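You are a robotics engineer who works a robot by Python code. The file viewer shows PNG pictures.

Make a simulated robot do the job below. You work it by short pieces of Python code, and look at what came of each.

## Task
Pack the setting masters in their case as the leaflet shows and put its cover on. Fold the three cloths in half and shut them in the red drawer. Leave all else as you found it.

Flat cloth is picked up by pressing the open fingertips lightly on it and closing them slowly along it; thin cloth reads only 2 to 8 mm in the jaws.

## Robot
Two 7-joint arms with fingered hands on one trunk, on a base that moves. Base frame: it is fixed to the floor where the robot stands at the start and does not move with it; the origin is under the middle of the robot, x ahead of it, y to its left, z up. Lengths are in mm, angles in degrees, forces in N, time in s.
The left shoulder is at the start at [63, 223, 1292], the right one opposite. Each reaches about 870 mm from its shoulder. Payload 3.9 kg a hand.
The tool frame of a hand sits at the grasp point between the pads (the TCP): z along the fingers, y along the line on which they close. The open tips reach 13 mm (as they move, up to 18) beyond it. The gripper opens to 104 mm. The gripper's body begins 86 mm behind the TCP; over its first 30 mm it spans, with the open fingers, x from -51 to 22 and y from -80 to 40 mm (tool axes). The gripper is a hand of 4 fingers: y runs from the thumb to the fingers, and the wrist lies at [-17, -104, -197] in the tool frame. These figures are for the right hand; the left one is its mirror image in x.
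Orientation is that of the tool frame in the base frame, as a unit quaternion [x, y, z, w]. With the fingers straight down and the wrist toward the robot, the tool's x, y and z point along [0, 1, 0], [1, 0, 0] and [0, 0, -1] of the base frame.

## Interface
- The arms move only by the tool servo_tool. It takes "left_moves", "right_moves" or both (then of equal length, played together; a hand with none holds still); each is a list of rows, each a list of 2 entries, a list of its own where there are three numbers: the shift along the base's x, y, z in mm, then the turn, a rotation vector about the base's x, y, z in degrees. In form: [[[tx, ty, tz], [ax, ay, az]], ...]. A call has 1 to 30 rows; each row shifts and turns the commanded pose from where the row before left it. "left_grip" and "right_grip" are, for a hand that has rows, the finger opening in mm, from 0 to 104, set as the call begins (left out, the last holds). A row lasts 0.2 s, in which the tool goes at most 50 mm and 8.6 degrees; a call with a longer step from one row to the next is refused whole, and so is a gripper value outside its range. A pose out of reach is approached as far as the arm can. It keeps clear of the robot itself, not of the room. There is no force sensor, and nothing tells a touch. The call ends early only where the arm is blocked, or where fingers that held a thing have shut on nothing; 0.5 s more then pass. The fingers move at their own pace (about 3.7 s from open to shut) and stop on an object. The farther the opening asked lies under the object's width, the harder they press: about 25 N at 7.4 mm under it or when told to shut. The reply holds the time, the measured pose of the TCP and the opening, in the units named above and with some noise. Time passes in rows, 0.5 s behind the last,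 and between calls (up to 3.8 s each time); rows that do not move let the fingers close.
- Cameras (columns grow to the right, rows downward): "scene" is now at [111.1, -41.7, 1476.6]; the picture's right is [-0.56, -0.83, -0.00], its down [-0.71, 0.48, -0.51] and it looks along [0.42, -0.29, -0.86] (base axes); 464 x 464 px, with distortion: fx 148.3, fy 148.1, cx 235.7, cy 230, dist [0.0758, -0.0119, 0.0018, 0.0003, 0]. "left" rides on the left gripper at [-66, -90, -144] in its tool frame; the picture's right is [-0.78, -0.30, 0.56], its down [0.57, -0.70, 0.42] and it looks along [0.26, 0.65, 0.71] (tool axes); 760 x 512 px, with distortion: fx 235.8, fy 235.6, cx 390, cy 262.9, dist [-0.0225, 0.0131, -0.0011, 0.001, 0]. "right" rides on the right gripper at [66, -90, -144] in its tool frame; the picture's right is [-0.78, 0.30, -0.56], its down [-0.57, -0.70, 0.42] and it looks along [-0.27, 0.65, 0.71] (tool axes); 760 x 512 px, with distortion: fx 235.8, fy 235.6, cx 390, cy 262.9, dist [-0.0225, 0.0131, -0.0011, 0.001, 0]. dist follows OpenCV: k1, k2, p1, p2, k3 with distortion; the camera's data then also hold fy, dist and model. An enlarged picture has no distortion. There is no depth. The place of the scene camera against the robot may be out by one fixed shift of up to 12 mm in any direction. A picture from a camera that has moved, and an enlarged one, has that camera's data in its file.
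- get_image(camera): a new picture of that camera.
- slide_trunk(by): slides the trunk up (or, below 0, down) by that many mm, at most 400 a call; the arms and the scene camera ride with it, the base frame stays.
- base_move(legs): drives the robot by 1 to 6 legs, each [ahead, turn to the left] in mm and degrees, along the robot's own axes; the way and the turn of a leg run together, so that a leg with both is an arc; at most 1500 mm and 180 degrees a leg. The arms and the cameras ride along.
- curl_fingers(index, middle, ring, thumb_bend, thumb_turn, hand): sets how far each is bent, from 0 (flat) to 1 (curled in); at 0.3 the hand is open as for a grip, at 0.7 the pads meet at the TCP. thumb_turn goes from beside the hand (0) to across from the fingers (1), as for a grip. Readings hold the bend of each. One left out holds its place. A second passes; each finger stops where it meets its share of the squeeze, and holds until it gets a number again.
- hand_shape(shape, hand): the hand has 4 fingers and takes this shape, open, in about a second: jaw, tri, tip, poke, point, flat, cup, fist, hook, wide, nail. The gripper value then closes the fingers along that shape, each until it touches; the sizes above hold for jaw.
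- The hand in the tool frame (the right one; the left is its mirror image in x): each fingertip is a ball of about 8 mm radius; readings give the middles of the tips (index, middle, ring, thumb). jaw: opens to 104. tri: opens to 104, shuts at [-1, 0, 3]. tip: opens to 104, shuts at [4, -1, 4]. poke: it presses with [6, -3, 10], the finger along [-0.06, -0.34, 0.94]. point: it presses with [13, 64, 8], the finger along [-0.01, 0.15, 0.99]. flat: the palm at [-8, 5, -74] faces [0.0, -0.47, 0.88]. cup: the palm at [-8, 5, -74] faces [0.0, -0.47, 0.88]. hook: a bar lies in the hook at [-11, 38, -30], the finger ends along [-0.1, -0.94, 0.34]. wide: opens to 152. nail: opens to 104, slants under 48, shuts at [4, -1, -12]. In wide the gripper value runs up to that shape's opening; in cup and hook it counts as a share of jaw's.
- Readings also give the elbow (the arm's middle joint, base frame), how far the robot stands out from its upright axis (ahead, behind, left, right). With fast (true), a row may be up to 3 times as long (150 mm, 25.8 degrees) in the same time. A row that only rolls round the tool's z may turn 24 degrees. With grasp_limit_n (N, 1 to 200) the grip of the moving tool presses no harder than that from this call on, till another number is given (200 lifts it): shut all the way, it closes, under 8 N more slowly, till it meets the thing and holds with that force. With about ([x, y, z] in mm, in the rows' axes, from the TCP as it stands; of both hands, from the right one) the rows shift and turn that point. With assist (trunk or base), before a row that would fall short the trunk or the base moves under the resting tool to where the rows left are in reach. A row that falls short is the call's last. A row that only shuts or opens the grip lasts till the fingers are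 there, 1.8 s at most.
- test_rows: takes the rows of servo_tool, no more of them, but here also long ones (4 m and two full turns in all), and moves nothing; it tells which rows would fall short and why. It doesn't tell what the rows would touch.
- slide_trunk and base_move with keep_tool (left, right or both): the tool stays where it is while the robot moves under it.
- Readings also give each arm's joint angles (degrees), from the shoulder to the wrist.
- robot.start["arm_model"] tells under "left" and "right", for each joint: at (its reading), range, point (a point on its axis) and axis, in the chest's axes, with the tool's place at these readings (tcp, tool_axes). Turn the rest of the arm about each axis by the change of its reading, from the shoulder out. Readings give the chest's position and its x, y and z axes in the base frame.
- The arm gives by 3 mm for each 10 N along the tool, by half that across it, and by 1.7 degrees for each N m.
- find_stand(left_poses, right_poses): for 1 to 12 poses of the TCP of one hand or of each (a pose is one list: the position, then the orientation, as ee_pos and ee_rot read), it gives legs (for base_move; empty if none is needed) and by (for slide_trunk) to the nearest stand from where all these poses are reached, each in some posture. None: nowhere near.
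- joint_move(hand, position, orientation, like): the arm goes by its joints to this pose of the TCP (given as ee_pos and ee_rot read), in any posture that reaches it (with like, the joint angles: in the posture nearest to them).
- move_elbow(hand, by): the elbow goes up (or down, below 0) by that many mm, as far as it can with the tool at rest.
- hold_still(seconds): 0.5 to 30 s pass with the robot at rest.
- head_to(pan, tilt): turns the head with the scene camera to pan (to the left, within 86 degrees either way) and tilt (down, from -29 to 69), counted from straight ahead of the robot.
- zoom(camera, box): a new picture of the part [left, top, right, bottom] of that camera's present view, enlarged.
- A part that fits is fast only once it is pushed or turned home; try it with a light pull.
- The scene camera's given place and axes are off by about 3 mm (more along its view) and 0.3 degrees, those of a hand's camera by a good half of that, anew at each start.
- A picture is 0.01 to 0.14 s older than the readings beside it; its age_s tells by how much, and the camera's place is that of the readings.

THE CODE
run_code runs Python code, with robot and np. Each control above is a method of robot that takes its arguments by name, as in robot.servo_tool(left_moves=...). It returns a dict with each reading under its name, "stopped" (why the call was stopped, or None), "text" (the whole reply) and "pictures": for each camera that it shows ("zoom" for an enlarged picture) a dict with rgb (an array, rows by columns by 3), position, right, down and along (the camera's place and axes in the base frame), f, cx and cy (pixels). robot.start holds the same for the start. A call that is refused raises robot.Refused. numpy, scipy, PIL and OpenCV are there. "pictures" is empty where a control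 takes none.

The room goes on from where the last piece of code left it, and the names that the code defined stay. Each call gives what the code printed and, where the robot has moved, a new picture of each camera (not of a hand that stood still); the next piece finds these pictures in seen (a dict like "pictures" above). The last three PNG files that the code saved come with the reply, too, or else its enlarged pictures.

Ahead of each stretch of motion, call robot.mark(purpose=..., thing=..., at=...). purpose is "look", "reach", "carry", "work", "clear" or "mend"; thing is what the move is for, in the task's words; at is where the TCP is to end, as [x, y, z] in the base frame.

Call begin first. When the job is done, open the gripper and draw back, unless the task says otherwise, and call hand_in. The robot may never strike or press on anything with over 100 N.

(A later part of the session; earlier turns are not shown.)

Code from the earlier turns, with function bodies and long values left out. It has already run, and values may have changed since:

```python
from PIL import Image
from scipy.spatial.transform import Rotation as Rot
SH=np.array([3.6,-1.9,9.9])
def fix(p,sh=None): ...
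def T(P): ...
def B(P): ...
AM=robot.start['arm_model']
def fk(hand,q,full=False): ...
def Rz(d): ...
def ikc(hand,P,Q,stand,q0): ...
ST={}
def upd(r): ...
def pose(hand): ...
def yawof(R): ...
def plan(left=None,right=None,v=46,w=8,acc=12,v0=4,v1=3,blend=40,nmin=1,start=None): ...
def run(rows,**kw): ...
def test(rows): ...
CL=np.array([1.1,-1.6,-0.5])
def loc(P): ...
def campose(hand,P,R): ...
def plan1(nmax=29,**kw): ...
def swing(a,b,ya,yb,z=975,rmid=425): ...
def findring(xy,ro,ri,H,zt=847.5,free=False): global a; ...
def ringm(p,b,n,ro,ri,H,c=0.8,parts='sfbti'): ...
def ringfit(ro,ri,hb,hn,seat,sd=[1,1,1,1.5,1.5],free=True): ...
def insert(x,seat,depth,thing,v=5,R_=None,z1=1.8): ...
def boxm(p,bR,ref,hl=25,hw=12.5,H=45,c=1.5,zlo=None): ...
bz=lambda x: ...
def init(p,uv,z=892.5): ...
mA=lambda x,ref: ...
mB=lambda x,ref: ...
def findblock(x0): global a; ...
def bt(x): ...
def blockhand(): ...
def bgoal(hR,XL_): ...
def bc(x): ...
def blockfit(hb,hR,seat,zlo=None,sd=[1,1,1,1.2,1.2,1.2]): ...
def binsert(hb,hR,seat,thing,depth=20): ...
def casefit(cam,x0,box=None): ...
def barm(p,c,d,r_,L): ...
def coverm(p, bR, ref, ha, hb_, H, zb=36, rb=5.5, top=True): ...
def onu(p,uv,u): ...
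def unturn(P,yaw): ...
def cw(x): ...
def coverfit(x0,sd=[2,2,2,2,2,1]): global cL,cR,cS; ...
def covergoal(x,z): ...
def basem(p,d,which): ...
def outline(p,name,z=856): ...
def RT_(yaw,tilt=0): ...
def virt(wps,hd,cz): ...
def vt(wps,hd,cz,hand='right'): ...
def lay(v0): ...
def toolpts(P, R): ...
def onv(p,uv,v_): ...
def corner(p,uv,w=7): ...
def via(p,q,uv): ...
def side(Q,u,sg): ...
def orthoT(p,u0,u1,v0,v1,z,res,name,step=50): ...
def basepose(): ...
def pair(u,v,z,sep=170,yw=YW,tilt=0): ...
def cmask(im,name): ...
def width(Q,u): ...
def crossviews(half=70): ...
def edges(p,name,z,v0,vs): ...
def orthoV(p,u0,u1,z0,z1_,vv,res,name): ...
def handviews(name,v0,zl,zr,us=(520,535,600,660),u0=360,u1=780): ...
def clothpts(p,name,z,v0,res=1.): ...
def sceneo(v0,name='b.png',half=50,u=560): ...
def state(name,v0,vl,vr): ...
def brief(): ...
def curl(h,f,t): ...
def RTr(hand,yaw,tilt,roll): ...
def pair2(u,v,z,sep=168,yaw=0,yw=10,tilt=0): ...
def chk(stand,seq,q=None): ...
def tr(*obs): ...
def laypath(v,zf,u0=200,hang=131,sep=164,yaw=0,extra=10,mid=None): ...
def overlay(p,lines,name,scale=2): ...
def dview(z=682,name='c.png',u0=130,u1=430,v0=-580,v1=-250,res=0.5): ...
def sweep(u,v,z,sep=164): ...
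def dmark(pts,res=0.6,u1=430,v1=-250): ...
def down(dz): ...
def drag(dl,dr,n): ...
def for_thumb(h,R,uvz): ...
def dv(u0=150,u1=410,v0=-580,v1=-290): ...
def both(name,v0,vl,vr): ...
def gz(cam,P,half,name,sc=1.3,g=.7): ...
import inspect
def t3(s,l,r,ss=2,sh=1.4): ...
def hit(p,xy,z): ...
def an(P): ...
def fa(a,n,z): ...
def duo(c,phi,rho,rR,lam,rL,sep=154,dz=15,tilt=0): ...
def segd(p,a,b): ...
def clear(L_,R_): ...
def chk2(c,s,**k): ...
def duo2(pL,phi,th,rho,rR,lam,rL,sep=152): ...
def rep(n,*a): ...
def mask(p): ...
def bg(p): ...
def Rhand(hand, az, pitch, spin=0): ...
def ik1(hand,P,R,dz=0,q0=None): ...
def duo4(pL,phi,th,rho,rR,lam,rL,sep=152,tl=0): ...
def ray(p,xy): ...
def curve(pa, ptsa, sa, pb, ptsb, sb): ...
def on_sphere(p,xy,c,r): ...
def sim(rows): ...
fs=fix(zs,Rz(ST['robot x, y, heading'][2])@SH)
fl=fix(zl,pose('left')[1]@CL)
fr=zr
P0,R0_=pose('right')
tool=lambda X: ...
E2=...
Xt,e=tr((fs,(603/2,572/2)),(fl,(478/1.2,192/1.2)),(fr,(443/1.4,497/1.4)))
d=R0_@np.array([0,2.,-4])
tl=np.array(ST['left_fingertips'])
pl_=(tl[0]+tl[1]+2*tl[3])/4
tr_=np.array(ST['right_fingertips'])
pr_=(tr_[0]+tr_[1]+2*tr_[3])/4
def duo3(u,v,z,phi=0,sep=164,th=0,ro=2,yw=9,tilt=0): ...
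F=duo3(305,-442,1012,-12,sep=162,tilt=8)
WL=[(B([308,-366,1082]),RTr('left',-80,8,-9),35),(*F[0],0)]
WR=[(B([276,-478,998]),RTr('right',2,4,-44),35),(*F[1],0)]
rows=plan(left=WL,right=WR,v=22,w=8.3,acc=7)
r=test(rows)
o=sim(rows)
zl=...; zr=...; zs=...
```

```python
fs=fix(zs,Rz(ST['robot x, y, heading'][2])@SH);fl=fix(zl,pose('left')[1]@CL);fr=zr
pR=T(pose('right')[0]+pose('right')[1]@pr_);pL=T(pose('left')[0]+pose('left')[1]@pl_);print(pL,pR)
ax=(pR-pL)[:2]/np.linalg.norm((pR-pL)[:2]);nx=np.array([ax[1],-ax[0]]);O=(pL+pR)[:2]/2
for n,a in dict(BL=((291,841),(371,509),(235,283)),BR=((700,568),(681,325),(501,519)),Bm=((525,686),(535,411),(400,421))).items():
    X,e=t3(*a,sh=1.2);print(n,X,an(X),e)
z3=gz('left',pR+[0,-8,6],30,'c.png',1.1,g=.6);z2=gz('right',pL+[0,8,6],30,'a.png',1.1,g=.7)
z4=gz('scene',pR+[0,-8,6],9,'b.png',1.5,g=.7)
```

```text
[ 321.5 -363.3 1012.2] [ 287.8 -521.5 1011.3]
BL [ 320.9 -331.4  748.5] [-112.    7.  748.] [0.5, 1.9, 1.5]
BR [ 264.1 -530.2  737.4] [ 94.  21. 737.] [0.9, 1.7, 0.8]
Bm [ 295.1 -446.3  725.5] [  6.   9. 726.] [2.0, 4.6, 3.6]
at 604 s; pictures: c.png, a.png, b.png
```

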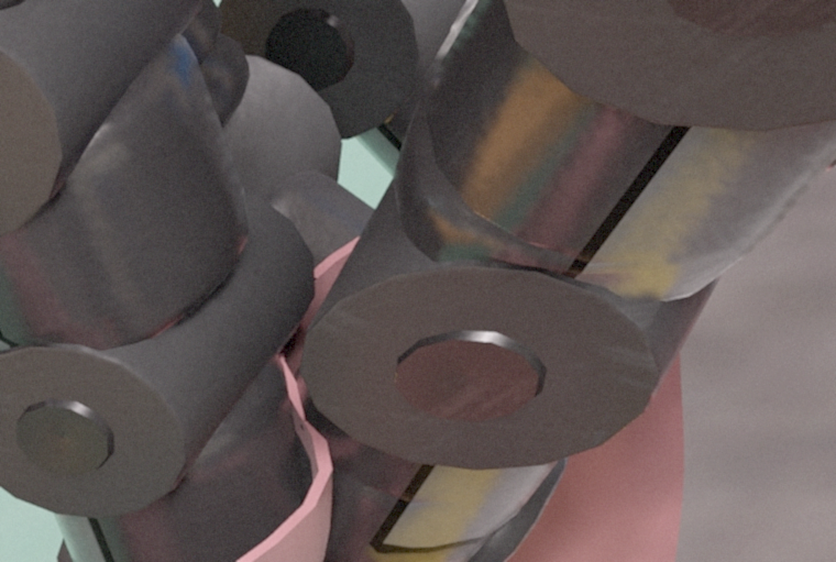

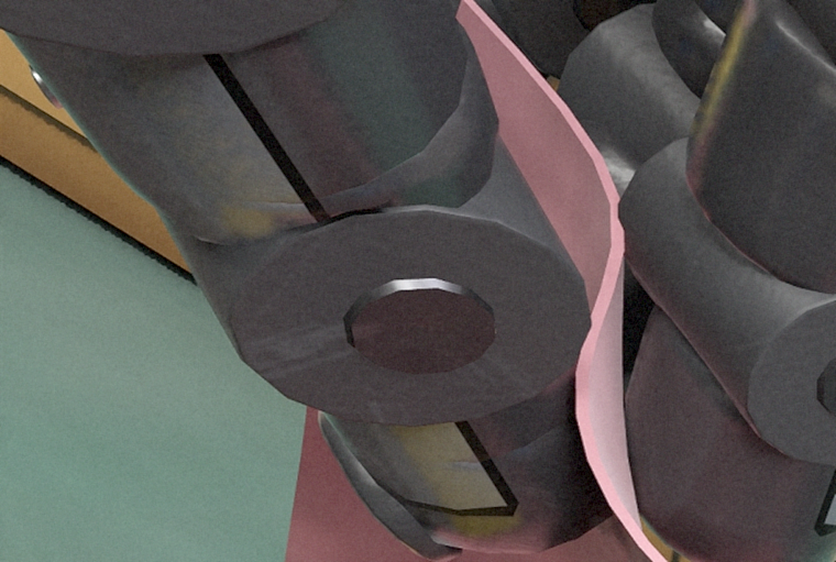

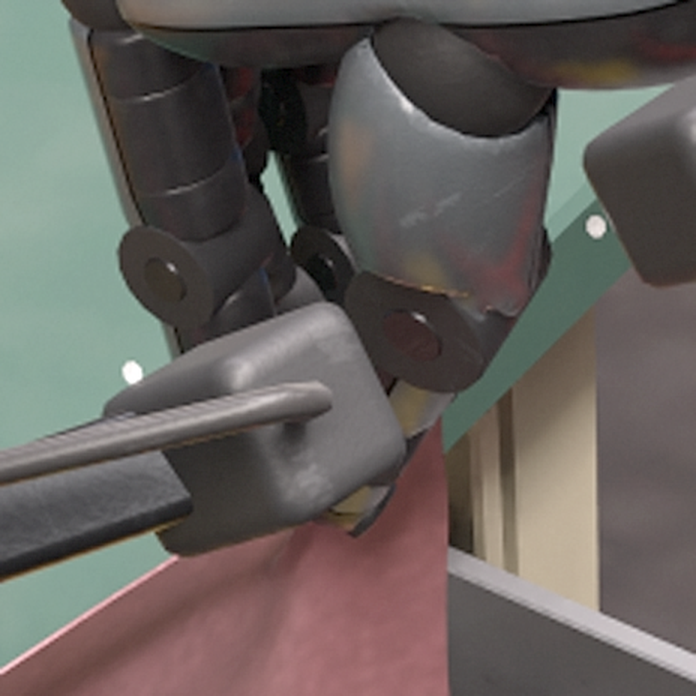

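```python
S=[((372,-442,985),-3,12),((382,-442,957),0,12),((342,-442,943),0,10),((317,-442,930),0,8),((199,-442,816),0,0)]
W=[duo3(*c,phi,sep=164,th=10,tilt=t) for c,phi,t in S];bl=[25,8,12,15,0]
rows=plan(left=[(*w[0],b_) for w,b_ in zip(W,bl)],right=[(*w[1],b_) for w,b_ in zip(W,bl)],v=17,w=6,acc=5);r=test(rows);print(min(x[1] for x in sim(rows)))
if 'every row' in r['text']:
    robot.mark(purpose='work',thing='pink cloth',at=W[-1][1][0].round().tolist())
    run(rows);brief()
    zs=gz('scene',[280,-442,700],24,'b.png',2,g=.8)
    zl=gz('left',[270,-442,700],150,'c.png',1.3,g=.8)
    zr=gz('right',[270,-442,700],150,'a.png',1.3,g=.8)
```

```text
23 rows: every row is in reach
left fingertips at the last pose, as now bent (base frame): [[255.0, -336.0, 811.0], [253.0, -318.0, 810.0], [253.0, -300.0, 814.0], [242.0, -327.0, 811.0]]
right fingertips at the last pose, as now bent (base frame): [[274.0, -480.0, 822.0], [280.0, -497.0, 822.0], [283.0, -515.0, 825.0], [268.0, -491.0, 823.0]]
34
t 608.9 left [ 201.7 -362.   814.8] tilt 0.17 gap 0.0 tips [[204.0, -369.8, 811.1], [203.3, -351.2, 811.2], [192.8, -358.5, 810.8]]
t 608.9 right [ 200.9 -522.2  826.1] tilt 0.45 gap 0.0 tips [[201.8, -514.8, 822.4], [205.7, -532.5, 821.0], [194.4, -525.7, 823.2]]
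at 609 s; pictures: scene, right, left, b.png, c.png, a.png
```

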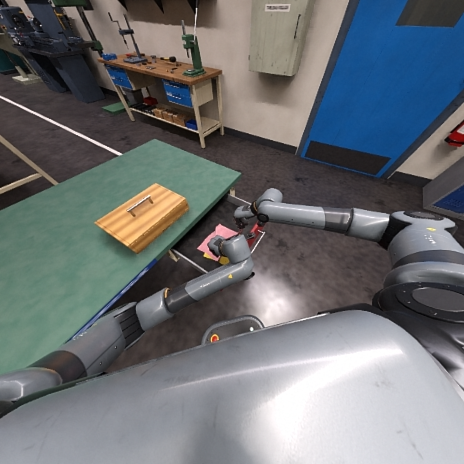

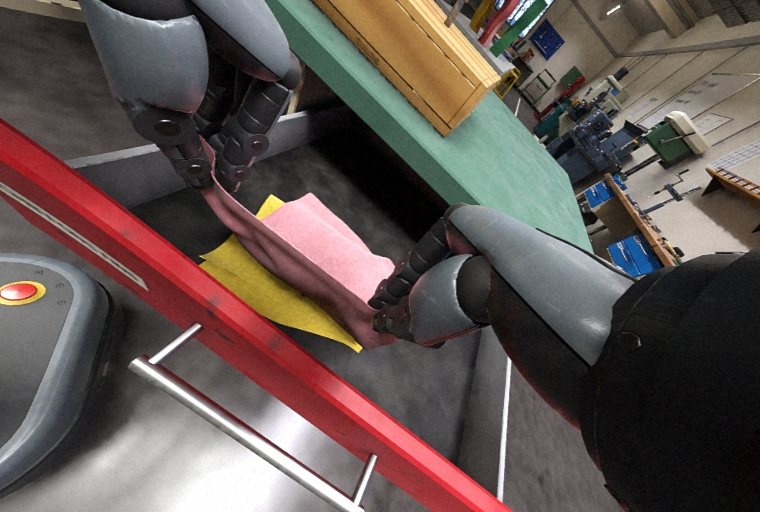

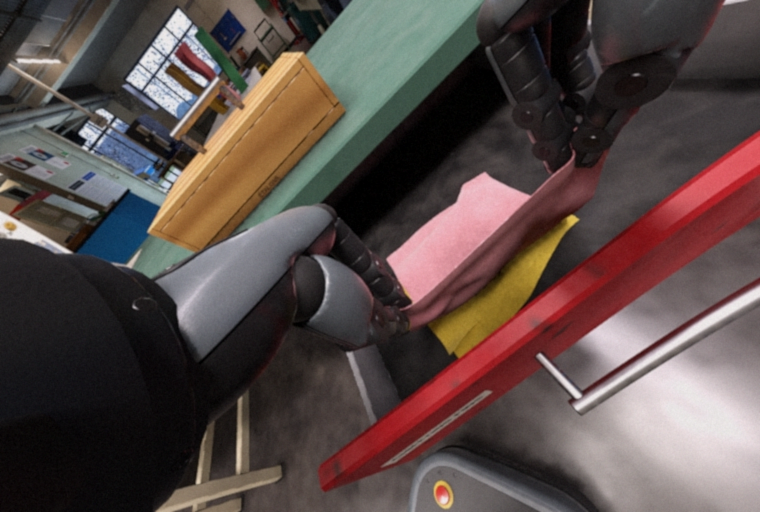

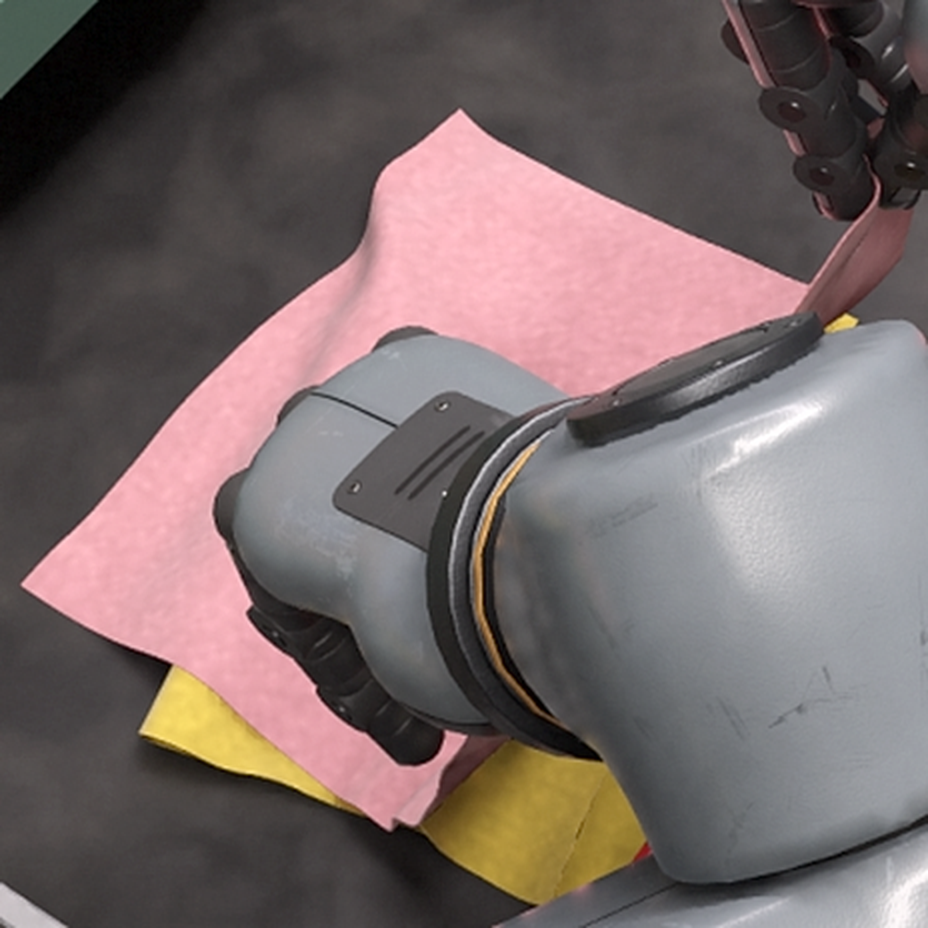

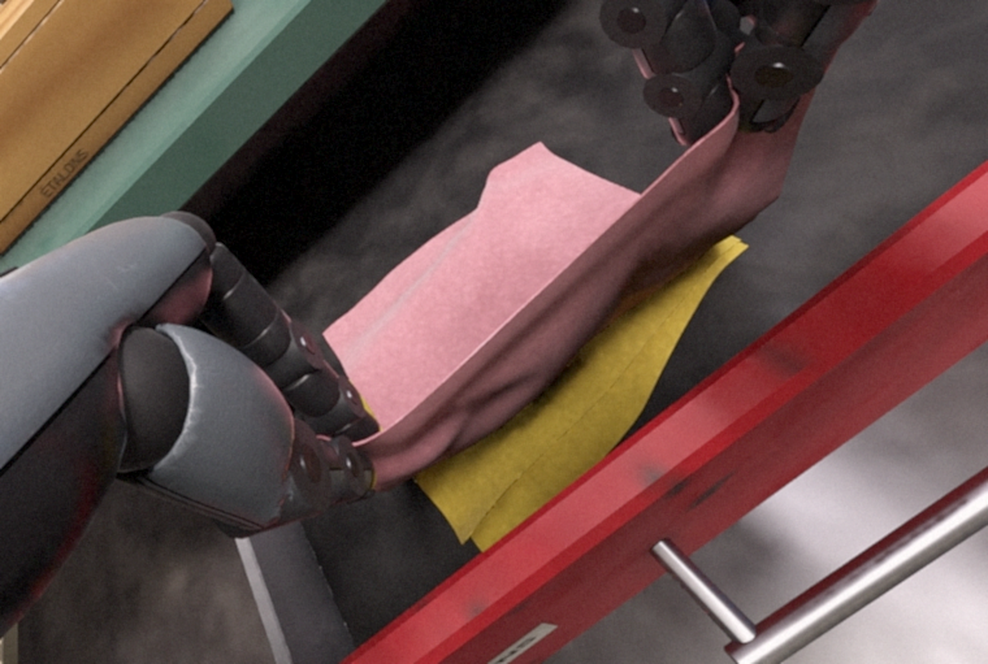

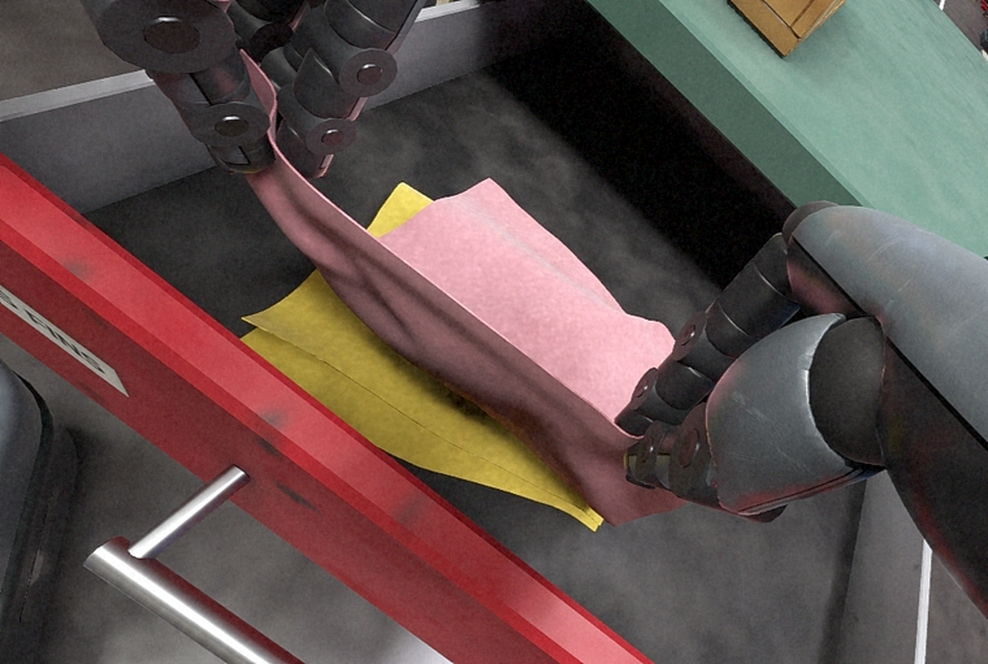

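```python
fs=fix(zs,Rz(ST['robot x, y, heading'][2])@SH);fl=fix(zl,pose('left')[1]@CL);fr=zr
pR=T(pose('right')[0]+pose('right')[1]@pr_);pL=T(pose('left')[0]+pose('left')[1]@pl_);print(pL,pR)
BL,e=t3((21,585),(324,333),(489,178),sh=1.3);print('BL',BL,e,t3(None,(324,333),(489,178),sh=1.3))
BR,e=t3((460,109),(540,142),None,sh=1.3);print('BR',BR,e,np.linalg.norm(BL-BR))
print('top edge');curve(fr,[(300,175),(360,227),(450,300),(540,372),(610,427)],1.3,fl,[(355,443),(380,430),(480,338),(560,267),(640,195),(700,140),(735,110)],1.3)
print('left edge');curve(fs,[(100,635),(170,665),(240,712),(320,778),(392,830)],2,fr,[(489,178),(460,195),(435,200),(405,220),(378,238)],1.3)
print('right edge');curve(fl,[(560,158),(600,177),(638,194)],1.3,fs,[(460,109),(490,135),(600,192),(700,240),(805,285)],2)
o,d=ray(fr,np.array((240,50))/1.3);print('TL ray',[(o+d*(v-o[1])/d[1]).round().tolist() for v in(-345,-338,-331)])
print('right outer edge');curve(fl,[(810,95),(795,150),(778,198)],1.3,fs,[(915,205),(905,250),(870,295),(830,325)],2)
```

```text
[ 198.9 -359.5  810.9] [ 199.  -524.1  821.5]
BL [ 377.9 -355.6  682.1] [1.7, 3.2, 2.1] (array([ 400.2, -347.7,  658.2]), [0.7, 0.7])
BR [ 370.  -556.9  690.3] [2.6, 2.6] 201.62177461772322
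top edge
(300, 175) [ 206.7 -370.3  798.6] 0.0
(360, 227) [ 172.5 -422.3  854.6] 0.0
(450, 300) [ 164.8 -452.2  868.3] 0.0
(540, 372) [ 164.3 -477.   870.5] 0.1
(610, 427) [ 185.6 -503.8  838.1] 0.5
left edge
(100, 635) [ 349.5 -357.2  681.9] 0.1
(170, 665) [ 321.3 -357.3  694. ] 0.1
(240, 712) [ 296.3 -356.9  692.6] 0.1
(320, 778) [ 270.8 -355.9  688.6] 3.3
(392, 830) [ 253.7 -357.2  696.1] 14.6
right edge
(560, 158) [ 187.3 -458.8  867.8] 0.8
(600, 177) [ 191.8 -470.4  847.2] 1.2
(638, 194) [ 202.5 -488.9  814.3] 1.6
TL ray [[209.0, -345.0, 828.0], [215.0, -338.0, 820.0], [220.0, -331.0, 812.0]]
right outer edge
(810, 95) [ 182.5 -520.5  828.4] 2.1
(795, 150) [ 197.3 -542.8  780.2] 0.0
(778, 198) [ 209.9 -555.6  732.9] 0.1
at 609 s; pictures: none, as the robot has not moved
```

```python
S=[((240,-452,806),-1,9,2),((296,-456,786),-2.5,7,5),((333,-456.5,749),-3,5,8),((350,-456.5,716),-3,4,8)]
W=[duo3(*c,phi,sep=164,th=th,tilt=t) for c,phi,th,t in S];bl=[22,22,15,0]
rows=plan(left=[(*w[0],b_) for w,b_ in zip(W,bl)],right=[(*w[1],b_) for w,b_ in zip(W,bl)],v=16,w=6,acc=5);r=test(rows);print(min(x[1] for x in sim(rows)))
def slabgap(w,hand):
    m=np.array([1,1,1] if hand=='right' else [-1,1,1]);pts=np.array([[x,y,z] for x in(-51,22) for y,z in((40,-86),(40,-116),(42,-60),(25,-150))])*m
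    Q=T(w[0]+pts@w[1].T);return round(min(np.hypot(max(402-q[0],0),max(816-q[2],q[2]-856,0)) for q in Q))
print([(slabgap(w[0],'left'),slabgap(w[1],'right')) for w in W])
if 'every row' in r['text']:
    robot.mark(purpose='work',thing='pink cloth',at=W[-1][1][0].round().tolist())
    run(rows);brief()
    zs=gz('scene',[300,-455,700],24,'b.png',2,g=.8)
    zl=gz('left',[310,-455,700],150,'c.png',1.3,g=.8)
    zr=gz('right',[310,-455,700],150,'a.png',1.3,g=.8)
```

```text
15 rows: every row is in reach
left fingertips at the last pose, as now bent (base frame): [[410.0, -329.0, 715.0], [410.0, -311.0, 714.0], [410.0, -293.0, 717.0], [399.0, -319.0, 713.0]]
right fingertips at the last pose, as now bent (base frame): [[422.0, -473.0, 719.0], [427.0, -490.0, 718.0], [428.0, -509.0, 722.0], [415.0, -484.0, 719.0]]
34
[(110, 117), (54, 66), (20, 34), (12, 23)]
t 612.6 left [ 356.6 -376.8  717.8] tilt 7.86 gap 0.0 tips [[359.0, -384.8, 714.7], [359.3, -366.3, 714.1], [347.3, -373.2, 711.8]]
t 612.6 right [ 347.1 -535.4  722.7] tilt 8.29 gap 0.0 tips [[347.5, -528.4, 719.0], [352.0, -545.8, 718.7], [340.9, -538.6, 718.8]]
at 614 s; pictures: scene, right, left, b.png, c.png, a.png
```

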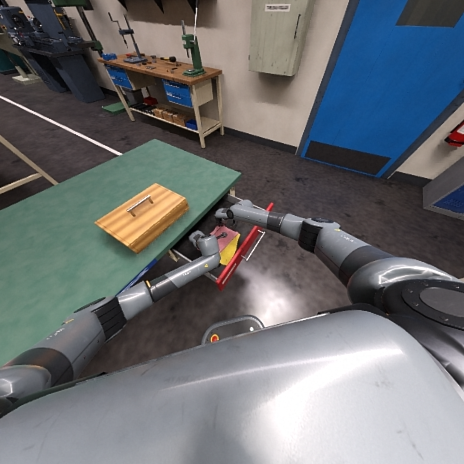

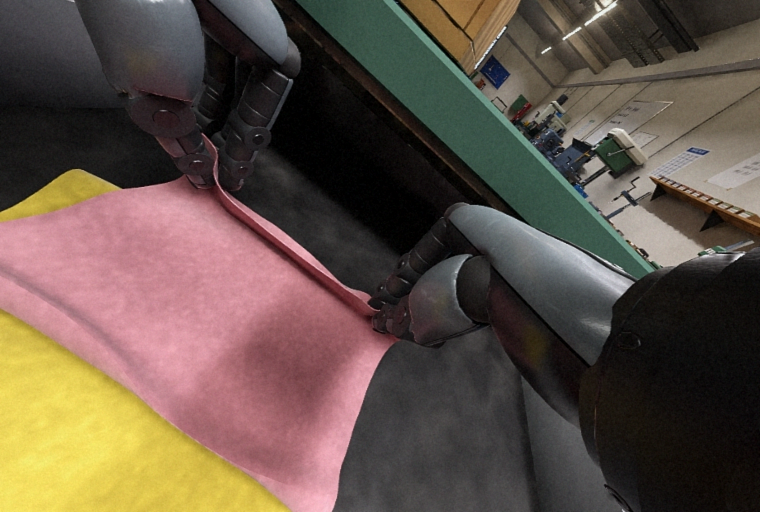

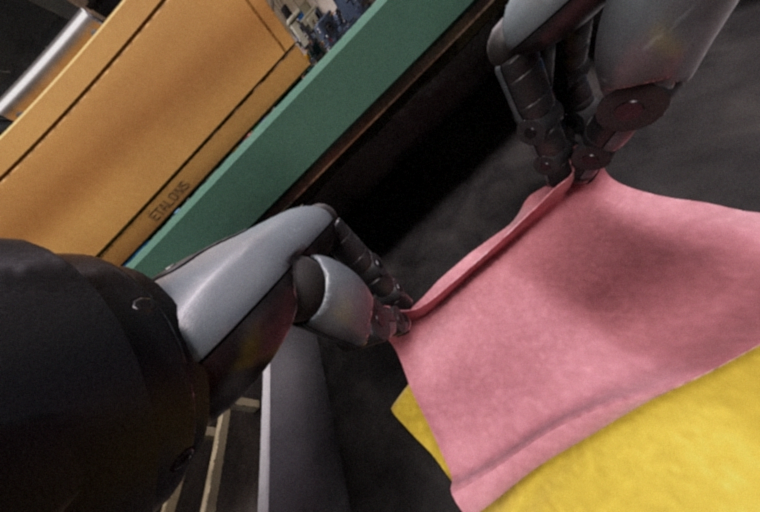

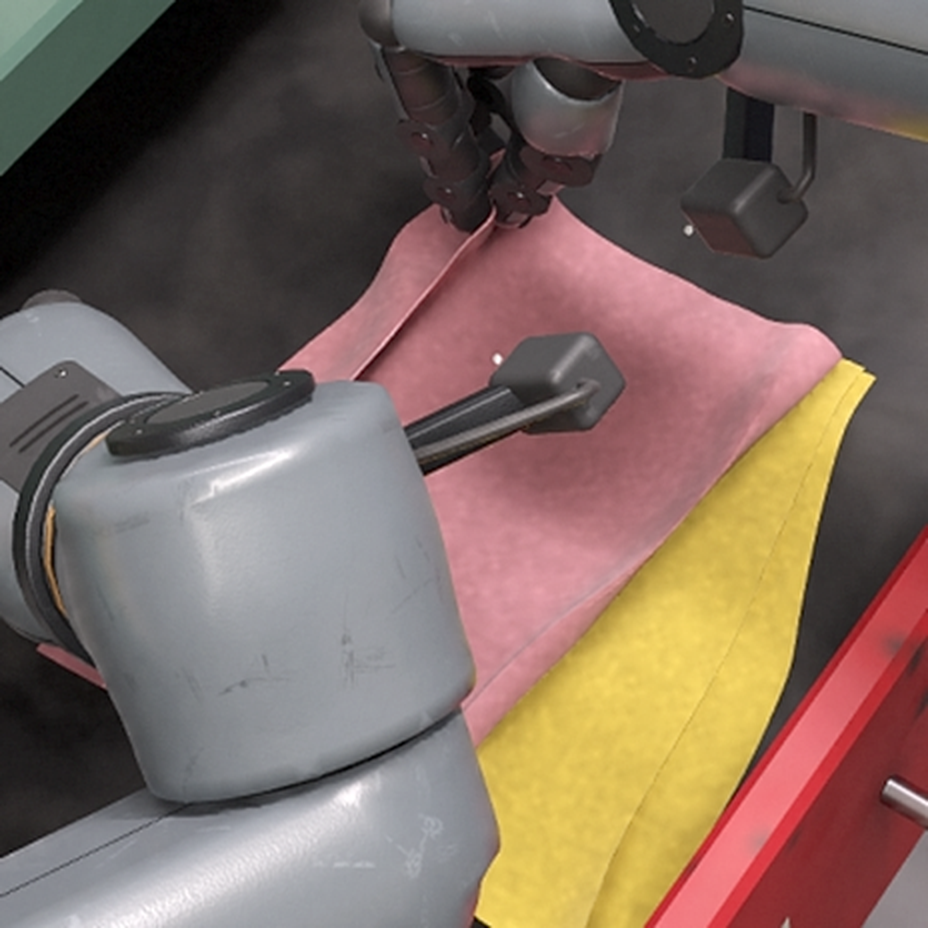

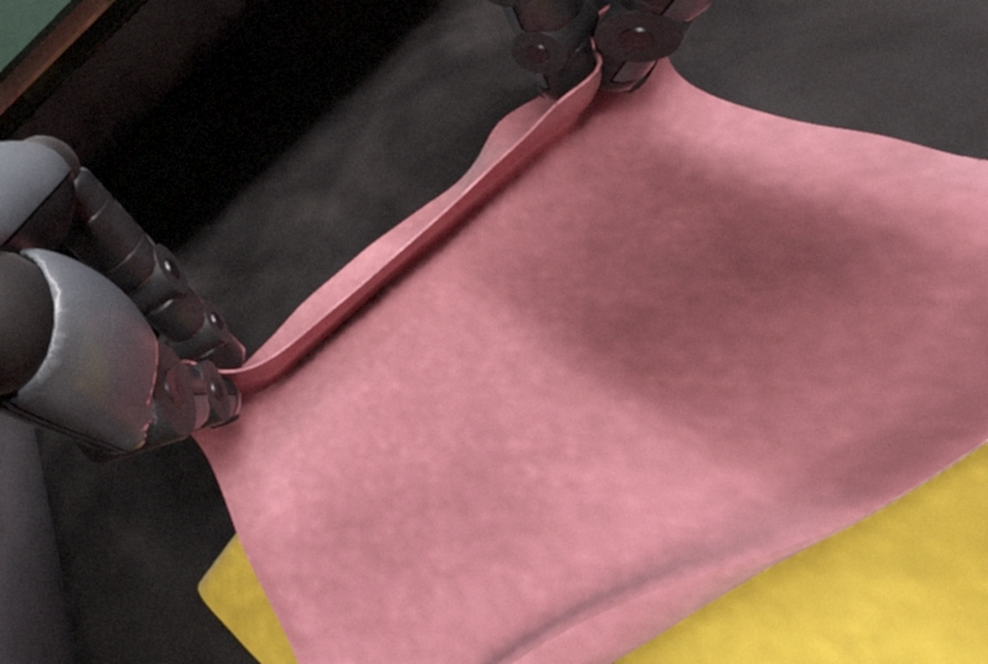

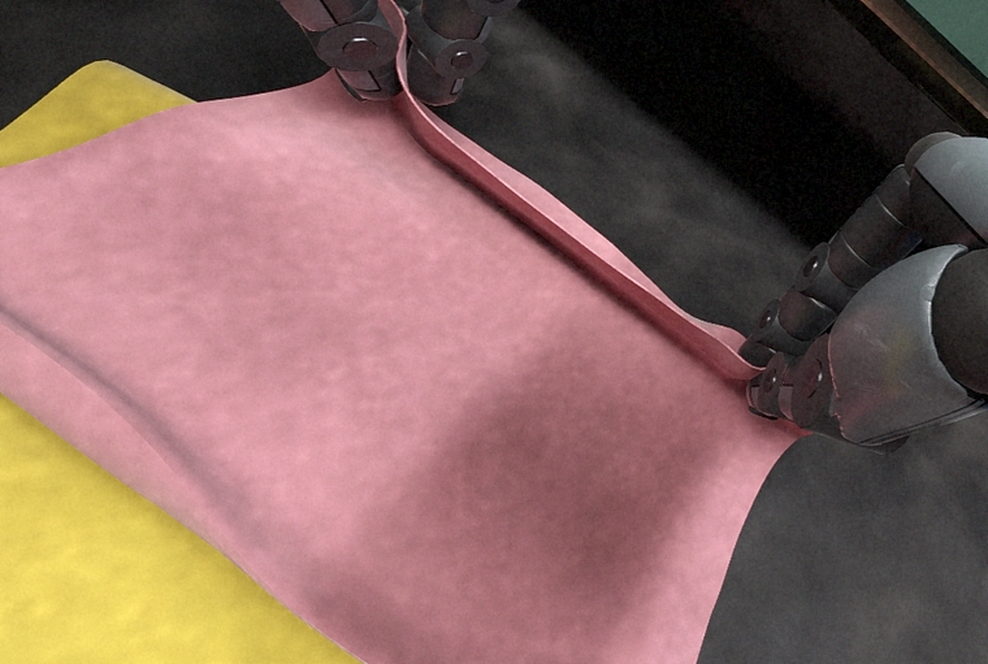

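```python
fs=fix(zs,Rz(ST['robot x, y, heading'][2])@SH);fl=fix(zl,pose('left')[1]@CL);fr=zr
print('BL now',hit(fs,np.array((38,647))/2,682).round(),'bump',t3((405,225),(500,120),(725,325),sh=1.3))
robot.mark(purpose='clear',thing='pink cloth',at=pose('right')[0].round().tolist())
m=[[B([1.2,0,-.6]).tolist(),[0,0,0]]]*4
r=upd(robot.servo_tool(left_moves=m,right_moves=m,left_grip=28,right_grip=28));brief()
zs=gz('scene',[320,-455,700],20,'b.png',2,g=.8)
zl=gz('left',[330,-455,700],130,'c.png',1.3,g=.8)
zr=gz('right',[330,-455,700],130,'a.png',1.3,g=.8)
```

```text
BL now [ 379. -356.  682.] bump (array([ 368.4, -517.4,  701. ]), [5.3, 2.8, 2.5])
t 615.5 left [ 361.1 -377.3  716.1] tilt 7.86 gap 28.6 tips [[381.3, -391.2, 715.2], [384.6, -371.0, 714.9], [339.4, -372.7, 709.4]]
t 615.5 right [ 352.2 -535.6  720.3] tilt 8.29 gap 27.8 tips [[373.2, -524.2, 720.0], [375.9, -544.7, 718.8], [329.7, -538.1, 714.3]]
at 615 s; pictures: scene, right, left, b.png, c.png, a.png
```

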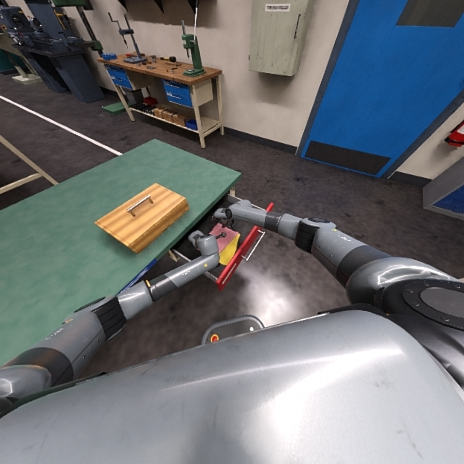

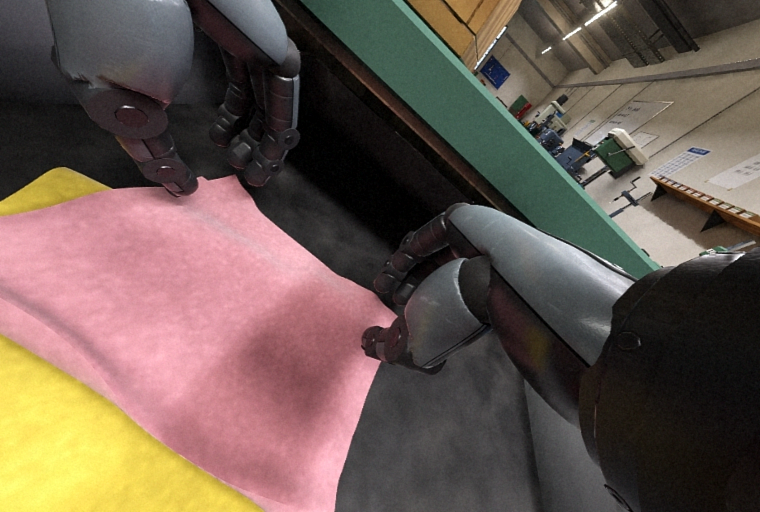

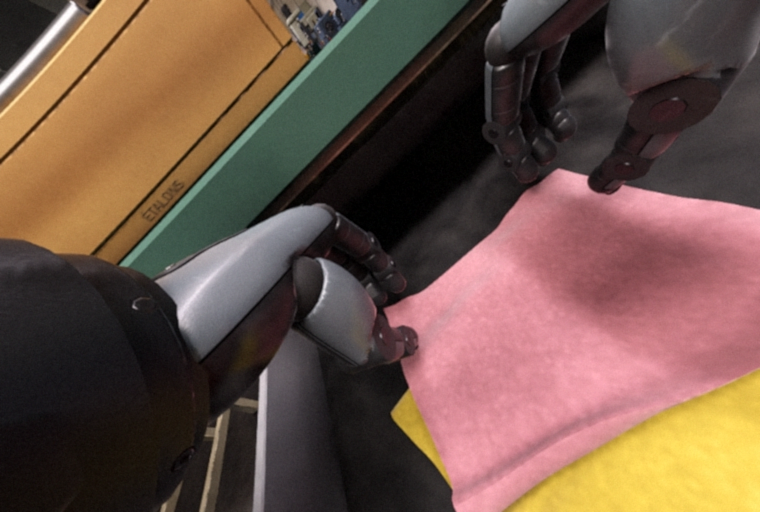

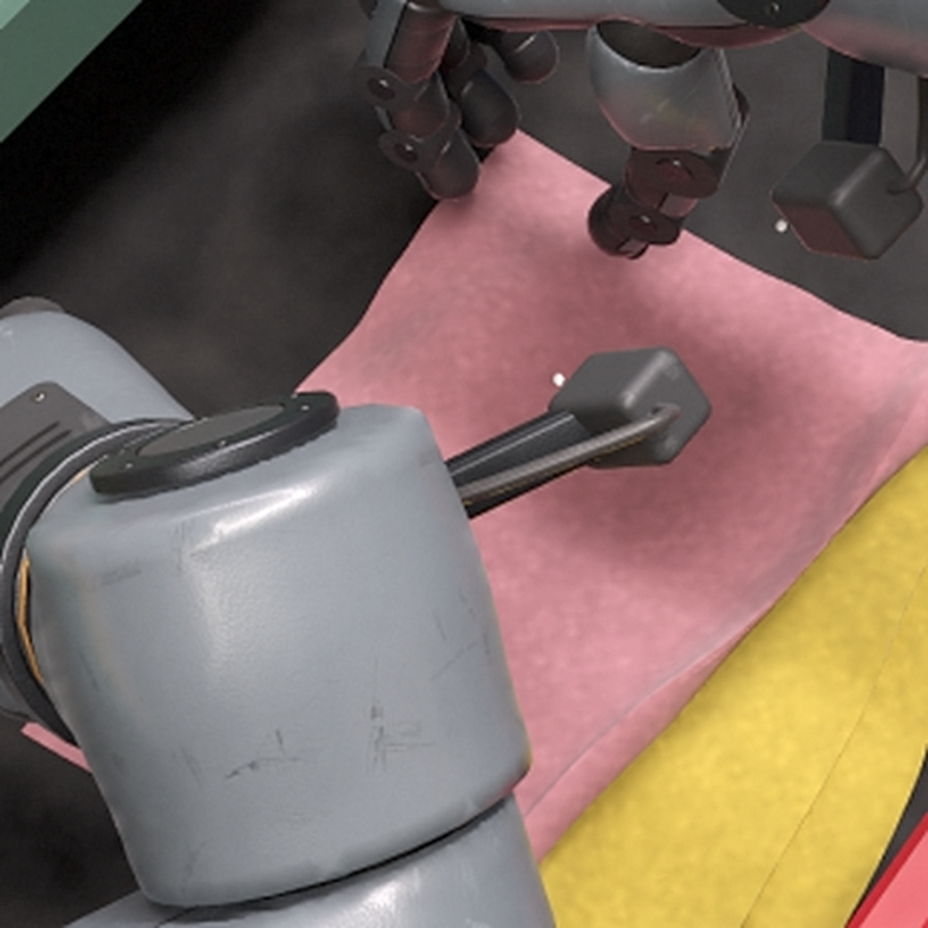

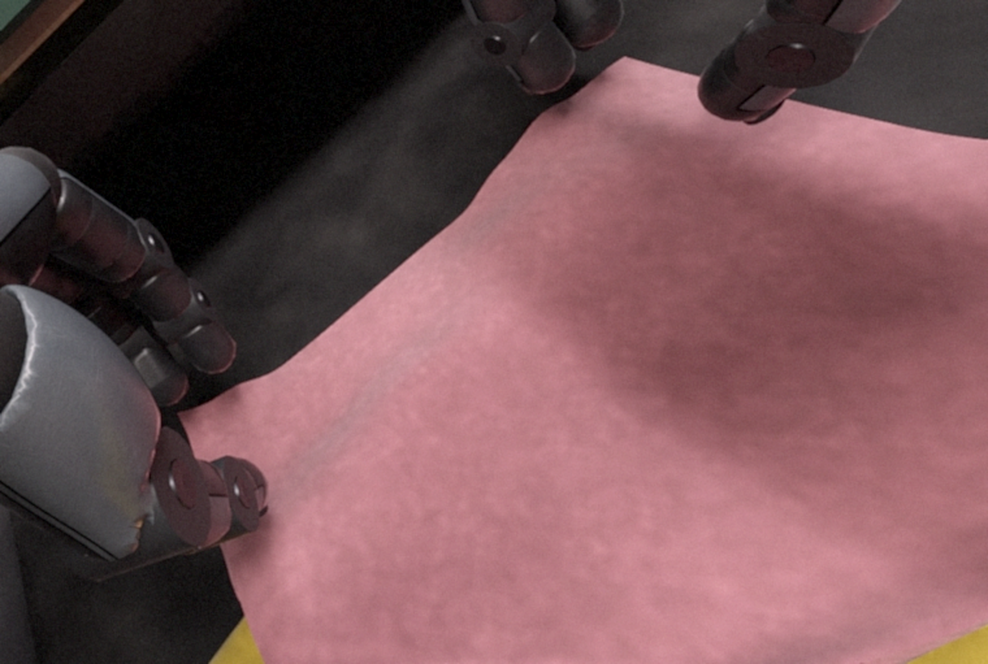

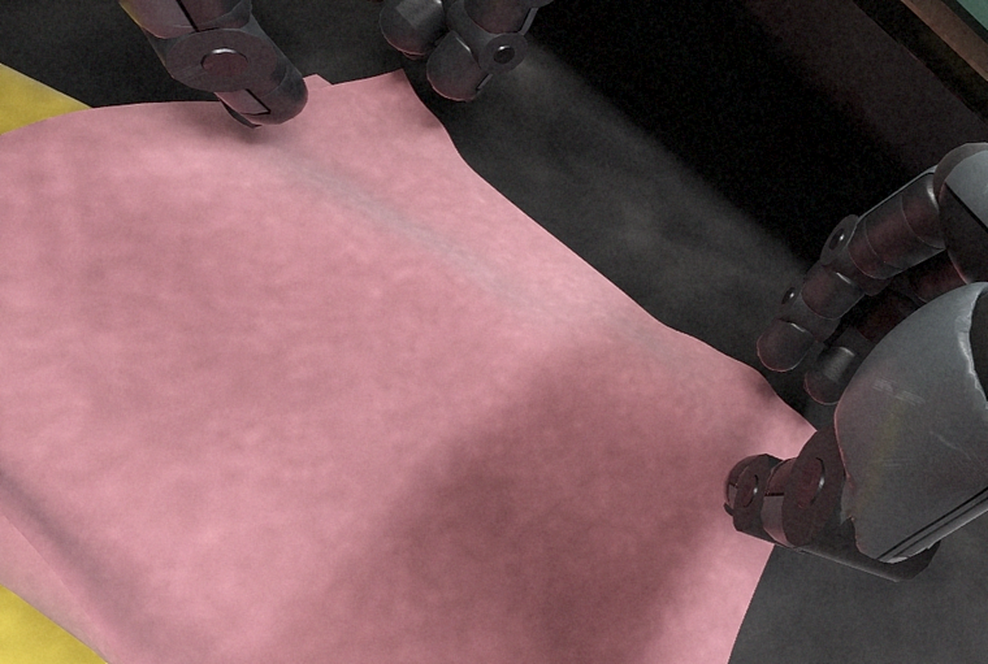

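```python
fs=fix(zs,Rz(ST['robot x, y, heading'][2])@SH);fl=fix(zl,pose('left')[1]@CL);fr=zr
print('TL',t3(None,(178,413),(403,68),sh=1.3),'BL',hit(fr,np.array((317,74))/1.3,682).round(),hit(fs,np.array((22,731))/2,682).round())
print('TR',t3((518,128),(626,56),None,sh=1.3),[hit(fl,np.array((626,56))/1.3,z).round() for z in(690,697)])
print([ (h,slabgap(pose(h),h)) for h in('left','right')])
```

```text
TL (array([ 409.1, -357.3,  676.6]), [1.6, 1.6]) BL [ 380. -353.  682.] [ 379. -355.  682.]
TR (array([ 396.4, -573.5,  668.6]), [1.3, 1.3]) [array([ 379., -554.,  690.]), array([ 373., -547.,  697.])]
[('left', 6), ('right', 18)]
at 615 s; pictures: none, as the robot has not moved
```

```python
for z in(682,688,694): print(z,hit(fr,np.array((403,68))/1.3,z).round(),hit(fl,np.array((178,413))/1.3,z).round(),'TR',hit(fl,np.array((626,56))/1.3,z).round())
gl=fix(robot.get_image(camera='left')['pictures']['left'],pose('left')[1]@CL);gr=robot.get_image(camera='right')['pictures']['right'];I=[]
for p in(gl,gr,fs):
    orthoT(p,200,420,-600,-310,686,0.6,'c.png');I.append(Image.open('c.png').copy())
Wd=Image.new('RGB',(3*I[0].width,I[0].height));[Wd.paste(i,(k*I[0].width,0)) for k,i in enumerate(I)];Wd.save('c.png')
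```

```text
682 [ 406. -361.  682.] [ 402. -359.  682.] TR [ 386. -561.  682.]
688 [ 400. -365.  688.] [ 396. -361.  688.] TR [ 381. -555.  688.]
694 [ 394. -370.  694.] [ 390. -363.  694.] TR [ 375. -550.  694.]
at 615 s; pictures: c.png
```

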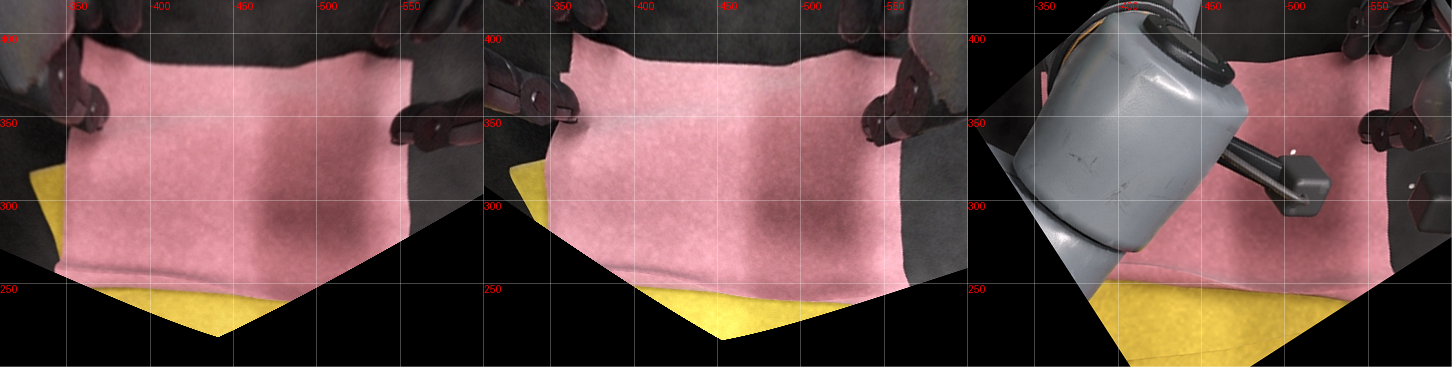

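```python
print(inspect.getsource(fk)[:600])
def pairT(u,v,z,tilt,sep=168,spl=6,phi=0):
    d=Rz(phi)@np.array([0,sep/2,0]);c=np.array([u,v,z],float);R=RT_(phi,tilt)
    return (B(c+d),R@Rot.from_euler('z',spl,degrees=True).as_matrix()),(B(c-d),R@Rot.from_euler('z',-spl,degrees=True).as_matrix())
L_,R_=pairT(380,507,850,0);print(yawof(L_[1])-8.3,yawof(R_[1])-8.3,clear(L_,R_))
seq=[(437,507,960,20),(437,507,826,35),(360,507,826,35),(380,507,848,68),(400,507,1000,35),(420,507,1100,10)]
def trial(stand,seq,show_=True):
    u,v,hd,cz=stand;b=B([u,v,0]);q={'left':[20,35,-35,120,40,-70,30],'right':[20,35,-35,120,40,-70,30]};worst=99;err=0
    for s in seq:
        o=[]
        for h,w in zip(('left','right'),pairT(*s)):
            e,q[h],el=ikc(h,w[0],w[1],(b[0],b[1],hd+8.3,cz),q[h]);lo,hi=np.array(AM[h]['range']).T;worst=min(worst,np.minimum(q[h]-lo,hi-q[h]).min());err=max(err,e)
            o.append(f"{h[0]} {e:.0f} {np.round(q[h]).astype(int).tolist()} el {T(el).round().astype(int).tolist()}")
        if show_: print('  ',s,*o)
    return round(worst),round(err,1)
for st in[(-65,203,45,1217),(-65,90,45,1217),(-120,250,35,1217),(-150,350,25,1217),(-200,507,0,1217),(-100,300,40,1217)]:
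    print(st);print(trial(st,seq))
```

```text
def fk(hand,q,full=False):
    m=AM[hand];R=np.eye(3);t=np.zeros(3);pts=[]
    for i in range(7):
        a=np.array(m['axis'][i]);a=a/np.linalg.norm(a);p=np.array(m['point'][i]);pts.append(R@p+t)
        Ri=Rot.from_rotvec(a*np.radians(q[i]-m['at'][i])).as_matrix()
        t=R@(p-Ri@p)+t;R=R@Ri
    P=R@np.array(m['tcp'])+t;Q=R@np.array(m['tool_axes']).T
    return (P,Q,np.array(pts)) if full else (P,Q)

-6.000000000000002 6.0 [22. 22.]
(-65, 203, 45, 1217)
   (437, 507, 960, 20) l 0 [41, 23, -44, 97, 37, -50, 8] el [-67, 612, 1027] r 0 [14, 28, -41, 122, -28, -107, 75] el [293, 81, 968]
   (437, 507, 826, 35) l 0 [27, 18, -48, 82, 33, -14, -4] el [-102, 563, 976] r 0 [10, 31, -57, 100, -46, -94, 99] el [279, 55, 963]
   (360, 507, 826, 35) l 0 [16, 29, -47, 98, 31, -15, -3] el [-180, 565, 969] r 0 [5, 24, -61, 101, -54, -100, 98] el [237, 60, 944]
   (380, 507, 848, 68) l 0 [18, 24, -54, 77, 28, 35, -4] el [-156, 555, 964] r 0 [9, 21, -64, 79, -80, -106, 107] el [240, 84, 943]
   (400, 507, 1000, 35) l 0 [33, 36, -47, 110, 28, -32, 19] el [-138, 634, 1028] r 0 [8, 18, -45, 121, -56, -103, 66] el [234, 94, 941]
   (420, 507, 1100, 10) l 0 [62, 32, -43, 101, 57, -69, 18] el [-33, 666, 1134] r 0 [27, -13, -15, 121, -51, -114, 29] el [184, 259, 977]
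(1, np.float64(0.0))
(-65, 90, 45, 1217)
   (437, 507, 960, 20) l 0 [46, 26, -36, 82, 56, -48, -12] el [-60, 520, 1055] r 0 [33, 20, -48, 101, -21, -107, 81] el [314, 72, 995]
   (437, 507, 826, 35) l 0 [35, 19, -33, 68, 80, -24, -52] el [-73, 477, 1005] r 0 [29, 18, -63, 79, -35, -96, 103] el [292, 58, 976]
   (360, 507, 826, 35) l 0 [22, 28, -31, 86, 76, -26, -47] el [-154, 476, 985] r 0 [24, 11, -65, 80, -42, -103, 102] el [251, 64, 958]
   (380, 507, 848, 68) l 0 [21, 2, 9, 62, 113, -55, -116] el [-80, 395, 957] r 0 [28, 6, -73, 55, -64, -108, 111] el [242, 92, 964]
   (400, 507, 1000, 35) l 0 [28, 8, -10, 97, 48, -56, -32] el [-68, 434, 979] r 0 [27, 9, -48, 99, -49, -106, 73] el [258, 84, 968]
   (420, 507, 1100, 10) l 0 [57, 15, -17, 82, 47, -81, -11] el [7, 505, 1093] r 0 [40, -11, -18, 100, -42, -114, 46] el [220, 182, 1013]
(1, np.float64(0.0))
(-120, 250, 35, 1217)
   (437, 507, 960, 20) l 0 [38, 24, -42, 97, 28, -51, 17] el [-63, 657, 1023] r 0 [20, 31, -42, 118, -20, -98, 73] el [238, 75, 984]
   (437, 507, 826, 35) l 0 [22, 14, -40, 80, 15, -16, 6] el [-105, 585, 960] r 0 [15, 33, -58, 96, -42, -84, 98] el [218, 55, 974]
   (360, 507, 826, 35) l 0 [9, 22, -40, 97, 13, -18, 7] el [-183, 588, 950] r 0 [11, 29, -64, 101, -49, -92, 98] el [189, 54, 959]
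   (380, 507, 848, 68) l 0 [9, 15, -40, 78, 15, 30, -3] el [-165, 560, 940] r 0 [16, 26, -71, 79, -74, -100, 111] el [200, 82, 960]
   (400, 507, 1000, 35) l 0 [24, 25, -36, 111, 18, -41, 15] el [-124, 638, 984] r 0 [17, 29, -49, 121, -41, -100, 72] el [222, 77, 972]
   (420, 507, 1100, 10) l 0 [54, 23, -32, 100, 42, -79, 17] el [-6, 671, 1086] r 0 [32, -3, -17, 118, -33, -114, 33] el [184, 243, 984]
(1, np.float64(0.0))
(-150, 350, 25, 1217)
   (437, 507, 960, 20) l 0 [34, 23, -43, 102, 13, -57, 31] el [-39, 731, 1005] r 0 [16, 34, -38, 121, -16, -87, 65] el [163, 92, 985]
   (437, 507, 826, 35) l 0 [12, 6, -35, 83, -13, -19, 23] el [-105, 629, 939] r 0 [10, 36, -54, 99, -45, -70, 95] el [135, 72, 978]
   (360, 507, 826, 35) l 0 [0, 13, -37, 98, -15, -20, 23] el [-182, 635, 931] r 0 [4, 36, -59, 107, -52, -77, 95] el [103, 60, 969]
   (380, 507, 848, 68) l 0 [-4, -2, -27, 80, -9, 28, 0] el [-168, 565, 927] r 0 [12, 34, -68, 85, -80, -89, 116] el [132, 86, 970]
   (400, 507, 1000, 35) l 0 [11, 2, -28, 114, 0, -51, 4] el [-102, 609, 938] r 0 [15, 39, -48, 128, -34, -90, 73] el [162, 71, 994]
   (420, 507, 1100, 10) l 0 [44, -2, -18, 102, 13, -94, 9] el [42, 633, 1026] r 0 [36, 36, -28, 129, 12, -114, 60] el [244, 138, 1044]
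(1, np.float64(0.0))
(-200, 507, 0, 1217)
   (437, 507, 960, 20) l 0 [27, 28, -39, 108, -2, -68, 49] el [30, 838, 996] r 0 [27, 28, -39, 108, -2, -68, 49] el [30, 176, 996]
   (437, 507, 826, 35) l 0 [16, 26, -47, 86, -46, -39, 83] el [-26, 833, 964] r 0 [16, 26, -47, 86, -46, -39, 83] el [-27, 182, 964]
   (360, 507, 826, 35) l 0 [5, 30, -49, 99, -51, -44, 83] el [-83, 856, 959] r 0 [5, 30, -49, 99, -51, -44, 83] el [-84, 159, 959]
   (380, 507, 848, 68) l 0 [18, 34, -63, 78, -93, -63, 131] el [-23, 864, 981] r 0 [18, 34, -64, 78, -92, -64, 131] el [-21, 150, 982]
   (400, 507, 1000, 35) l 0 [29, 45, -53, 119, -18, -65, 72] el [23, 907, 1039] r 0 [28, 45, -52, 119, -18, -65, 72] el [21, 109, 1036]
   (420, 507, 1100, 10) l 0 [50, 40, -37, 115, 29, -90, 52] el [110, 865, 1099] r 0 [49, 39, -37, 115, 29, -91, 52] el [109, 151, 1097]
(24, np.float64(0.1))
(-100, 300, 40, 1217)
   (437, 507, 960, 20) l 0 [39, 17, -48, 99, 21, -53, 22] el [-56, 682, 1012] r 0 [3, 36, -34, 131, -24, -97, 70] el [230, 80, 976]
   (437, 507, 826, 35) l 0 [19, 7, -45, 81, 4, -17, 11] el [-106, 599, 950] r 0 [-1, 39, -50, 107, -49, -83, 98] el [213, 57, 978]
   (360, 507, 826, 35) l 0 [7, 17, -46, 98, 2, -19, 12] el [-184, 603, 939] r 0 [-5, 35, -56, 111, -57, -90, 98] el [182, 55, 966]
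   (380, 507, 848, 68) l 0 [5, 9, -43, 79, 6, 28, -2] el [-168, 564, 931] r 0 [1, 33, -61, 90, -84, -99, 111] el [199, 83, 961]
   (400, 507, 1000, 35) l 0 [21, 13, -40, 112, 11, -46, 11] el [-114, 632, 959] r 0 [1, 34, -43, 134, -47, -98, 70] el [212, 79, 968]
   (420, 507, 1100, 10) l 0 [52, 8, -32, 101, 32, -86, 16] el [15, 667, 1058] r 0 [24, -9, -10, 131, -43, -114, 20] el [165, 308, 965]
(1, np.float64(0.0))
at 615 s; pictures: none, as the robot has not moved
```

```python
S=[((335,-456,748),-3,8),((288,-446,860),-10,6),((272,-412,995),-40,6)]
W=[duo3(*c,phi,sep=166,tilt=t) for c,phi,t in S];bl=[20,50,0]
rows=plan(left=[(*w[0],b_) for w,b_ in zip(W,bl)],right=[(*w[1],b_) for w,b_ in zip(W,bl)],v=42,w=8,acc=10);r=test(rows);print(min(x[1] for x in sim(rows)))
if 'every row' in r['text']:
    robot.mark(purpose='clear',thing='pink cloth',at=W[-1][1][0].round().tolist())
    run(rows);brief()
    gl,gr,zs=dview(688,'c.png',150,420,-600,-300,0.65)
    zs=gz('scene',[290,-450,690],21,'b.png',2,g=.8)
```

```text
12 rows: every row is in reach
left fingertips at the last pose, as now bent (base frame): [[384.0, -322.0, 998.0], [397.0, -307.0, 997.0], [410.0, -291.0, 1001.0], [356.0, -286.0, 994.0]]
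right fingertips at the last pose, as now bent (base frame): [[311.0, -439.0, 998.0], [303.0, -458.0, 998.0], [295.0, -476.0, 1001.0], [266.0, -430.0, 994.0]]
35
t 618.3 left [ 326.1 -351.4  999.4] tilt 6.68 gap 28.6 tips [[333.7, -374.7, 997.9], [348.6, -360.5, 997.9], [311.5, -334.4, 993.2]]
t 618.3 right [ 220.9 -476.1 1000.1] tilt 6.35 gap 27.5 tips [[244.5, -479.7, 999.0], [234.2, -497.6, 997.9], [201.4, -464.4, 994.8]]
at 618 s; pictures: scene, right, left, c.png, b.png
```

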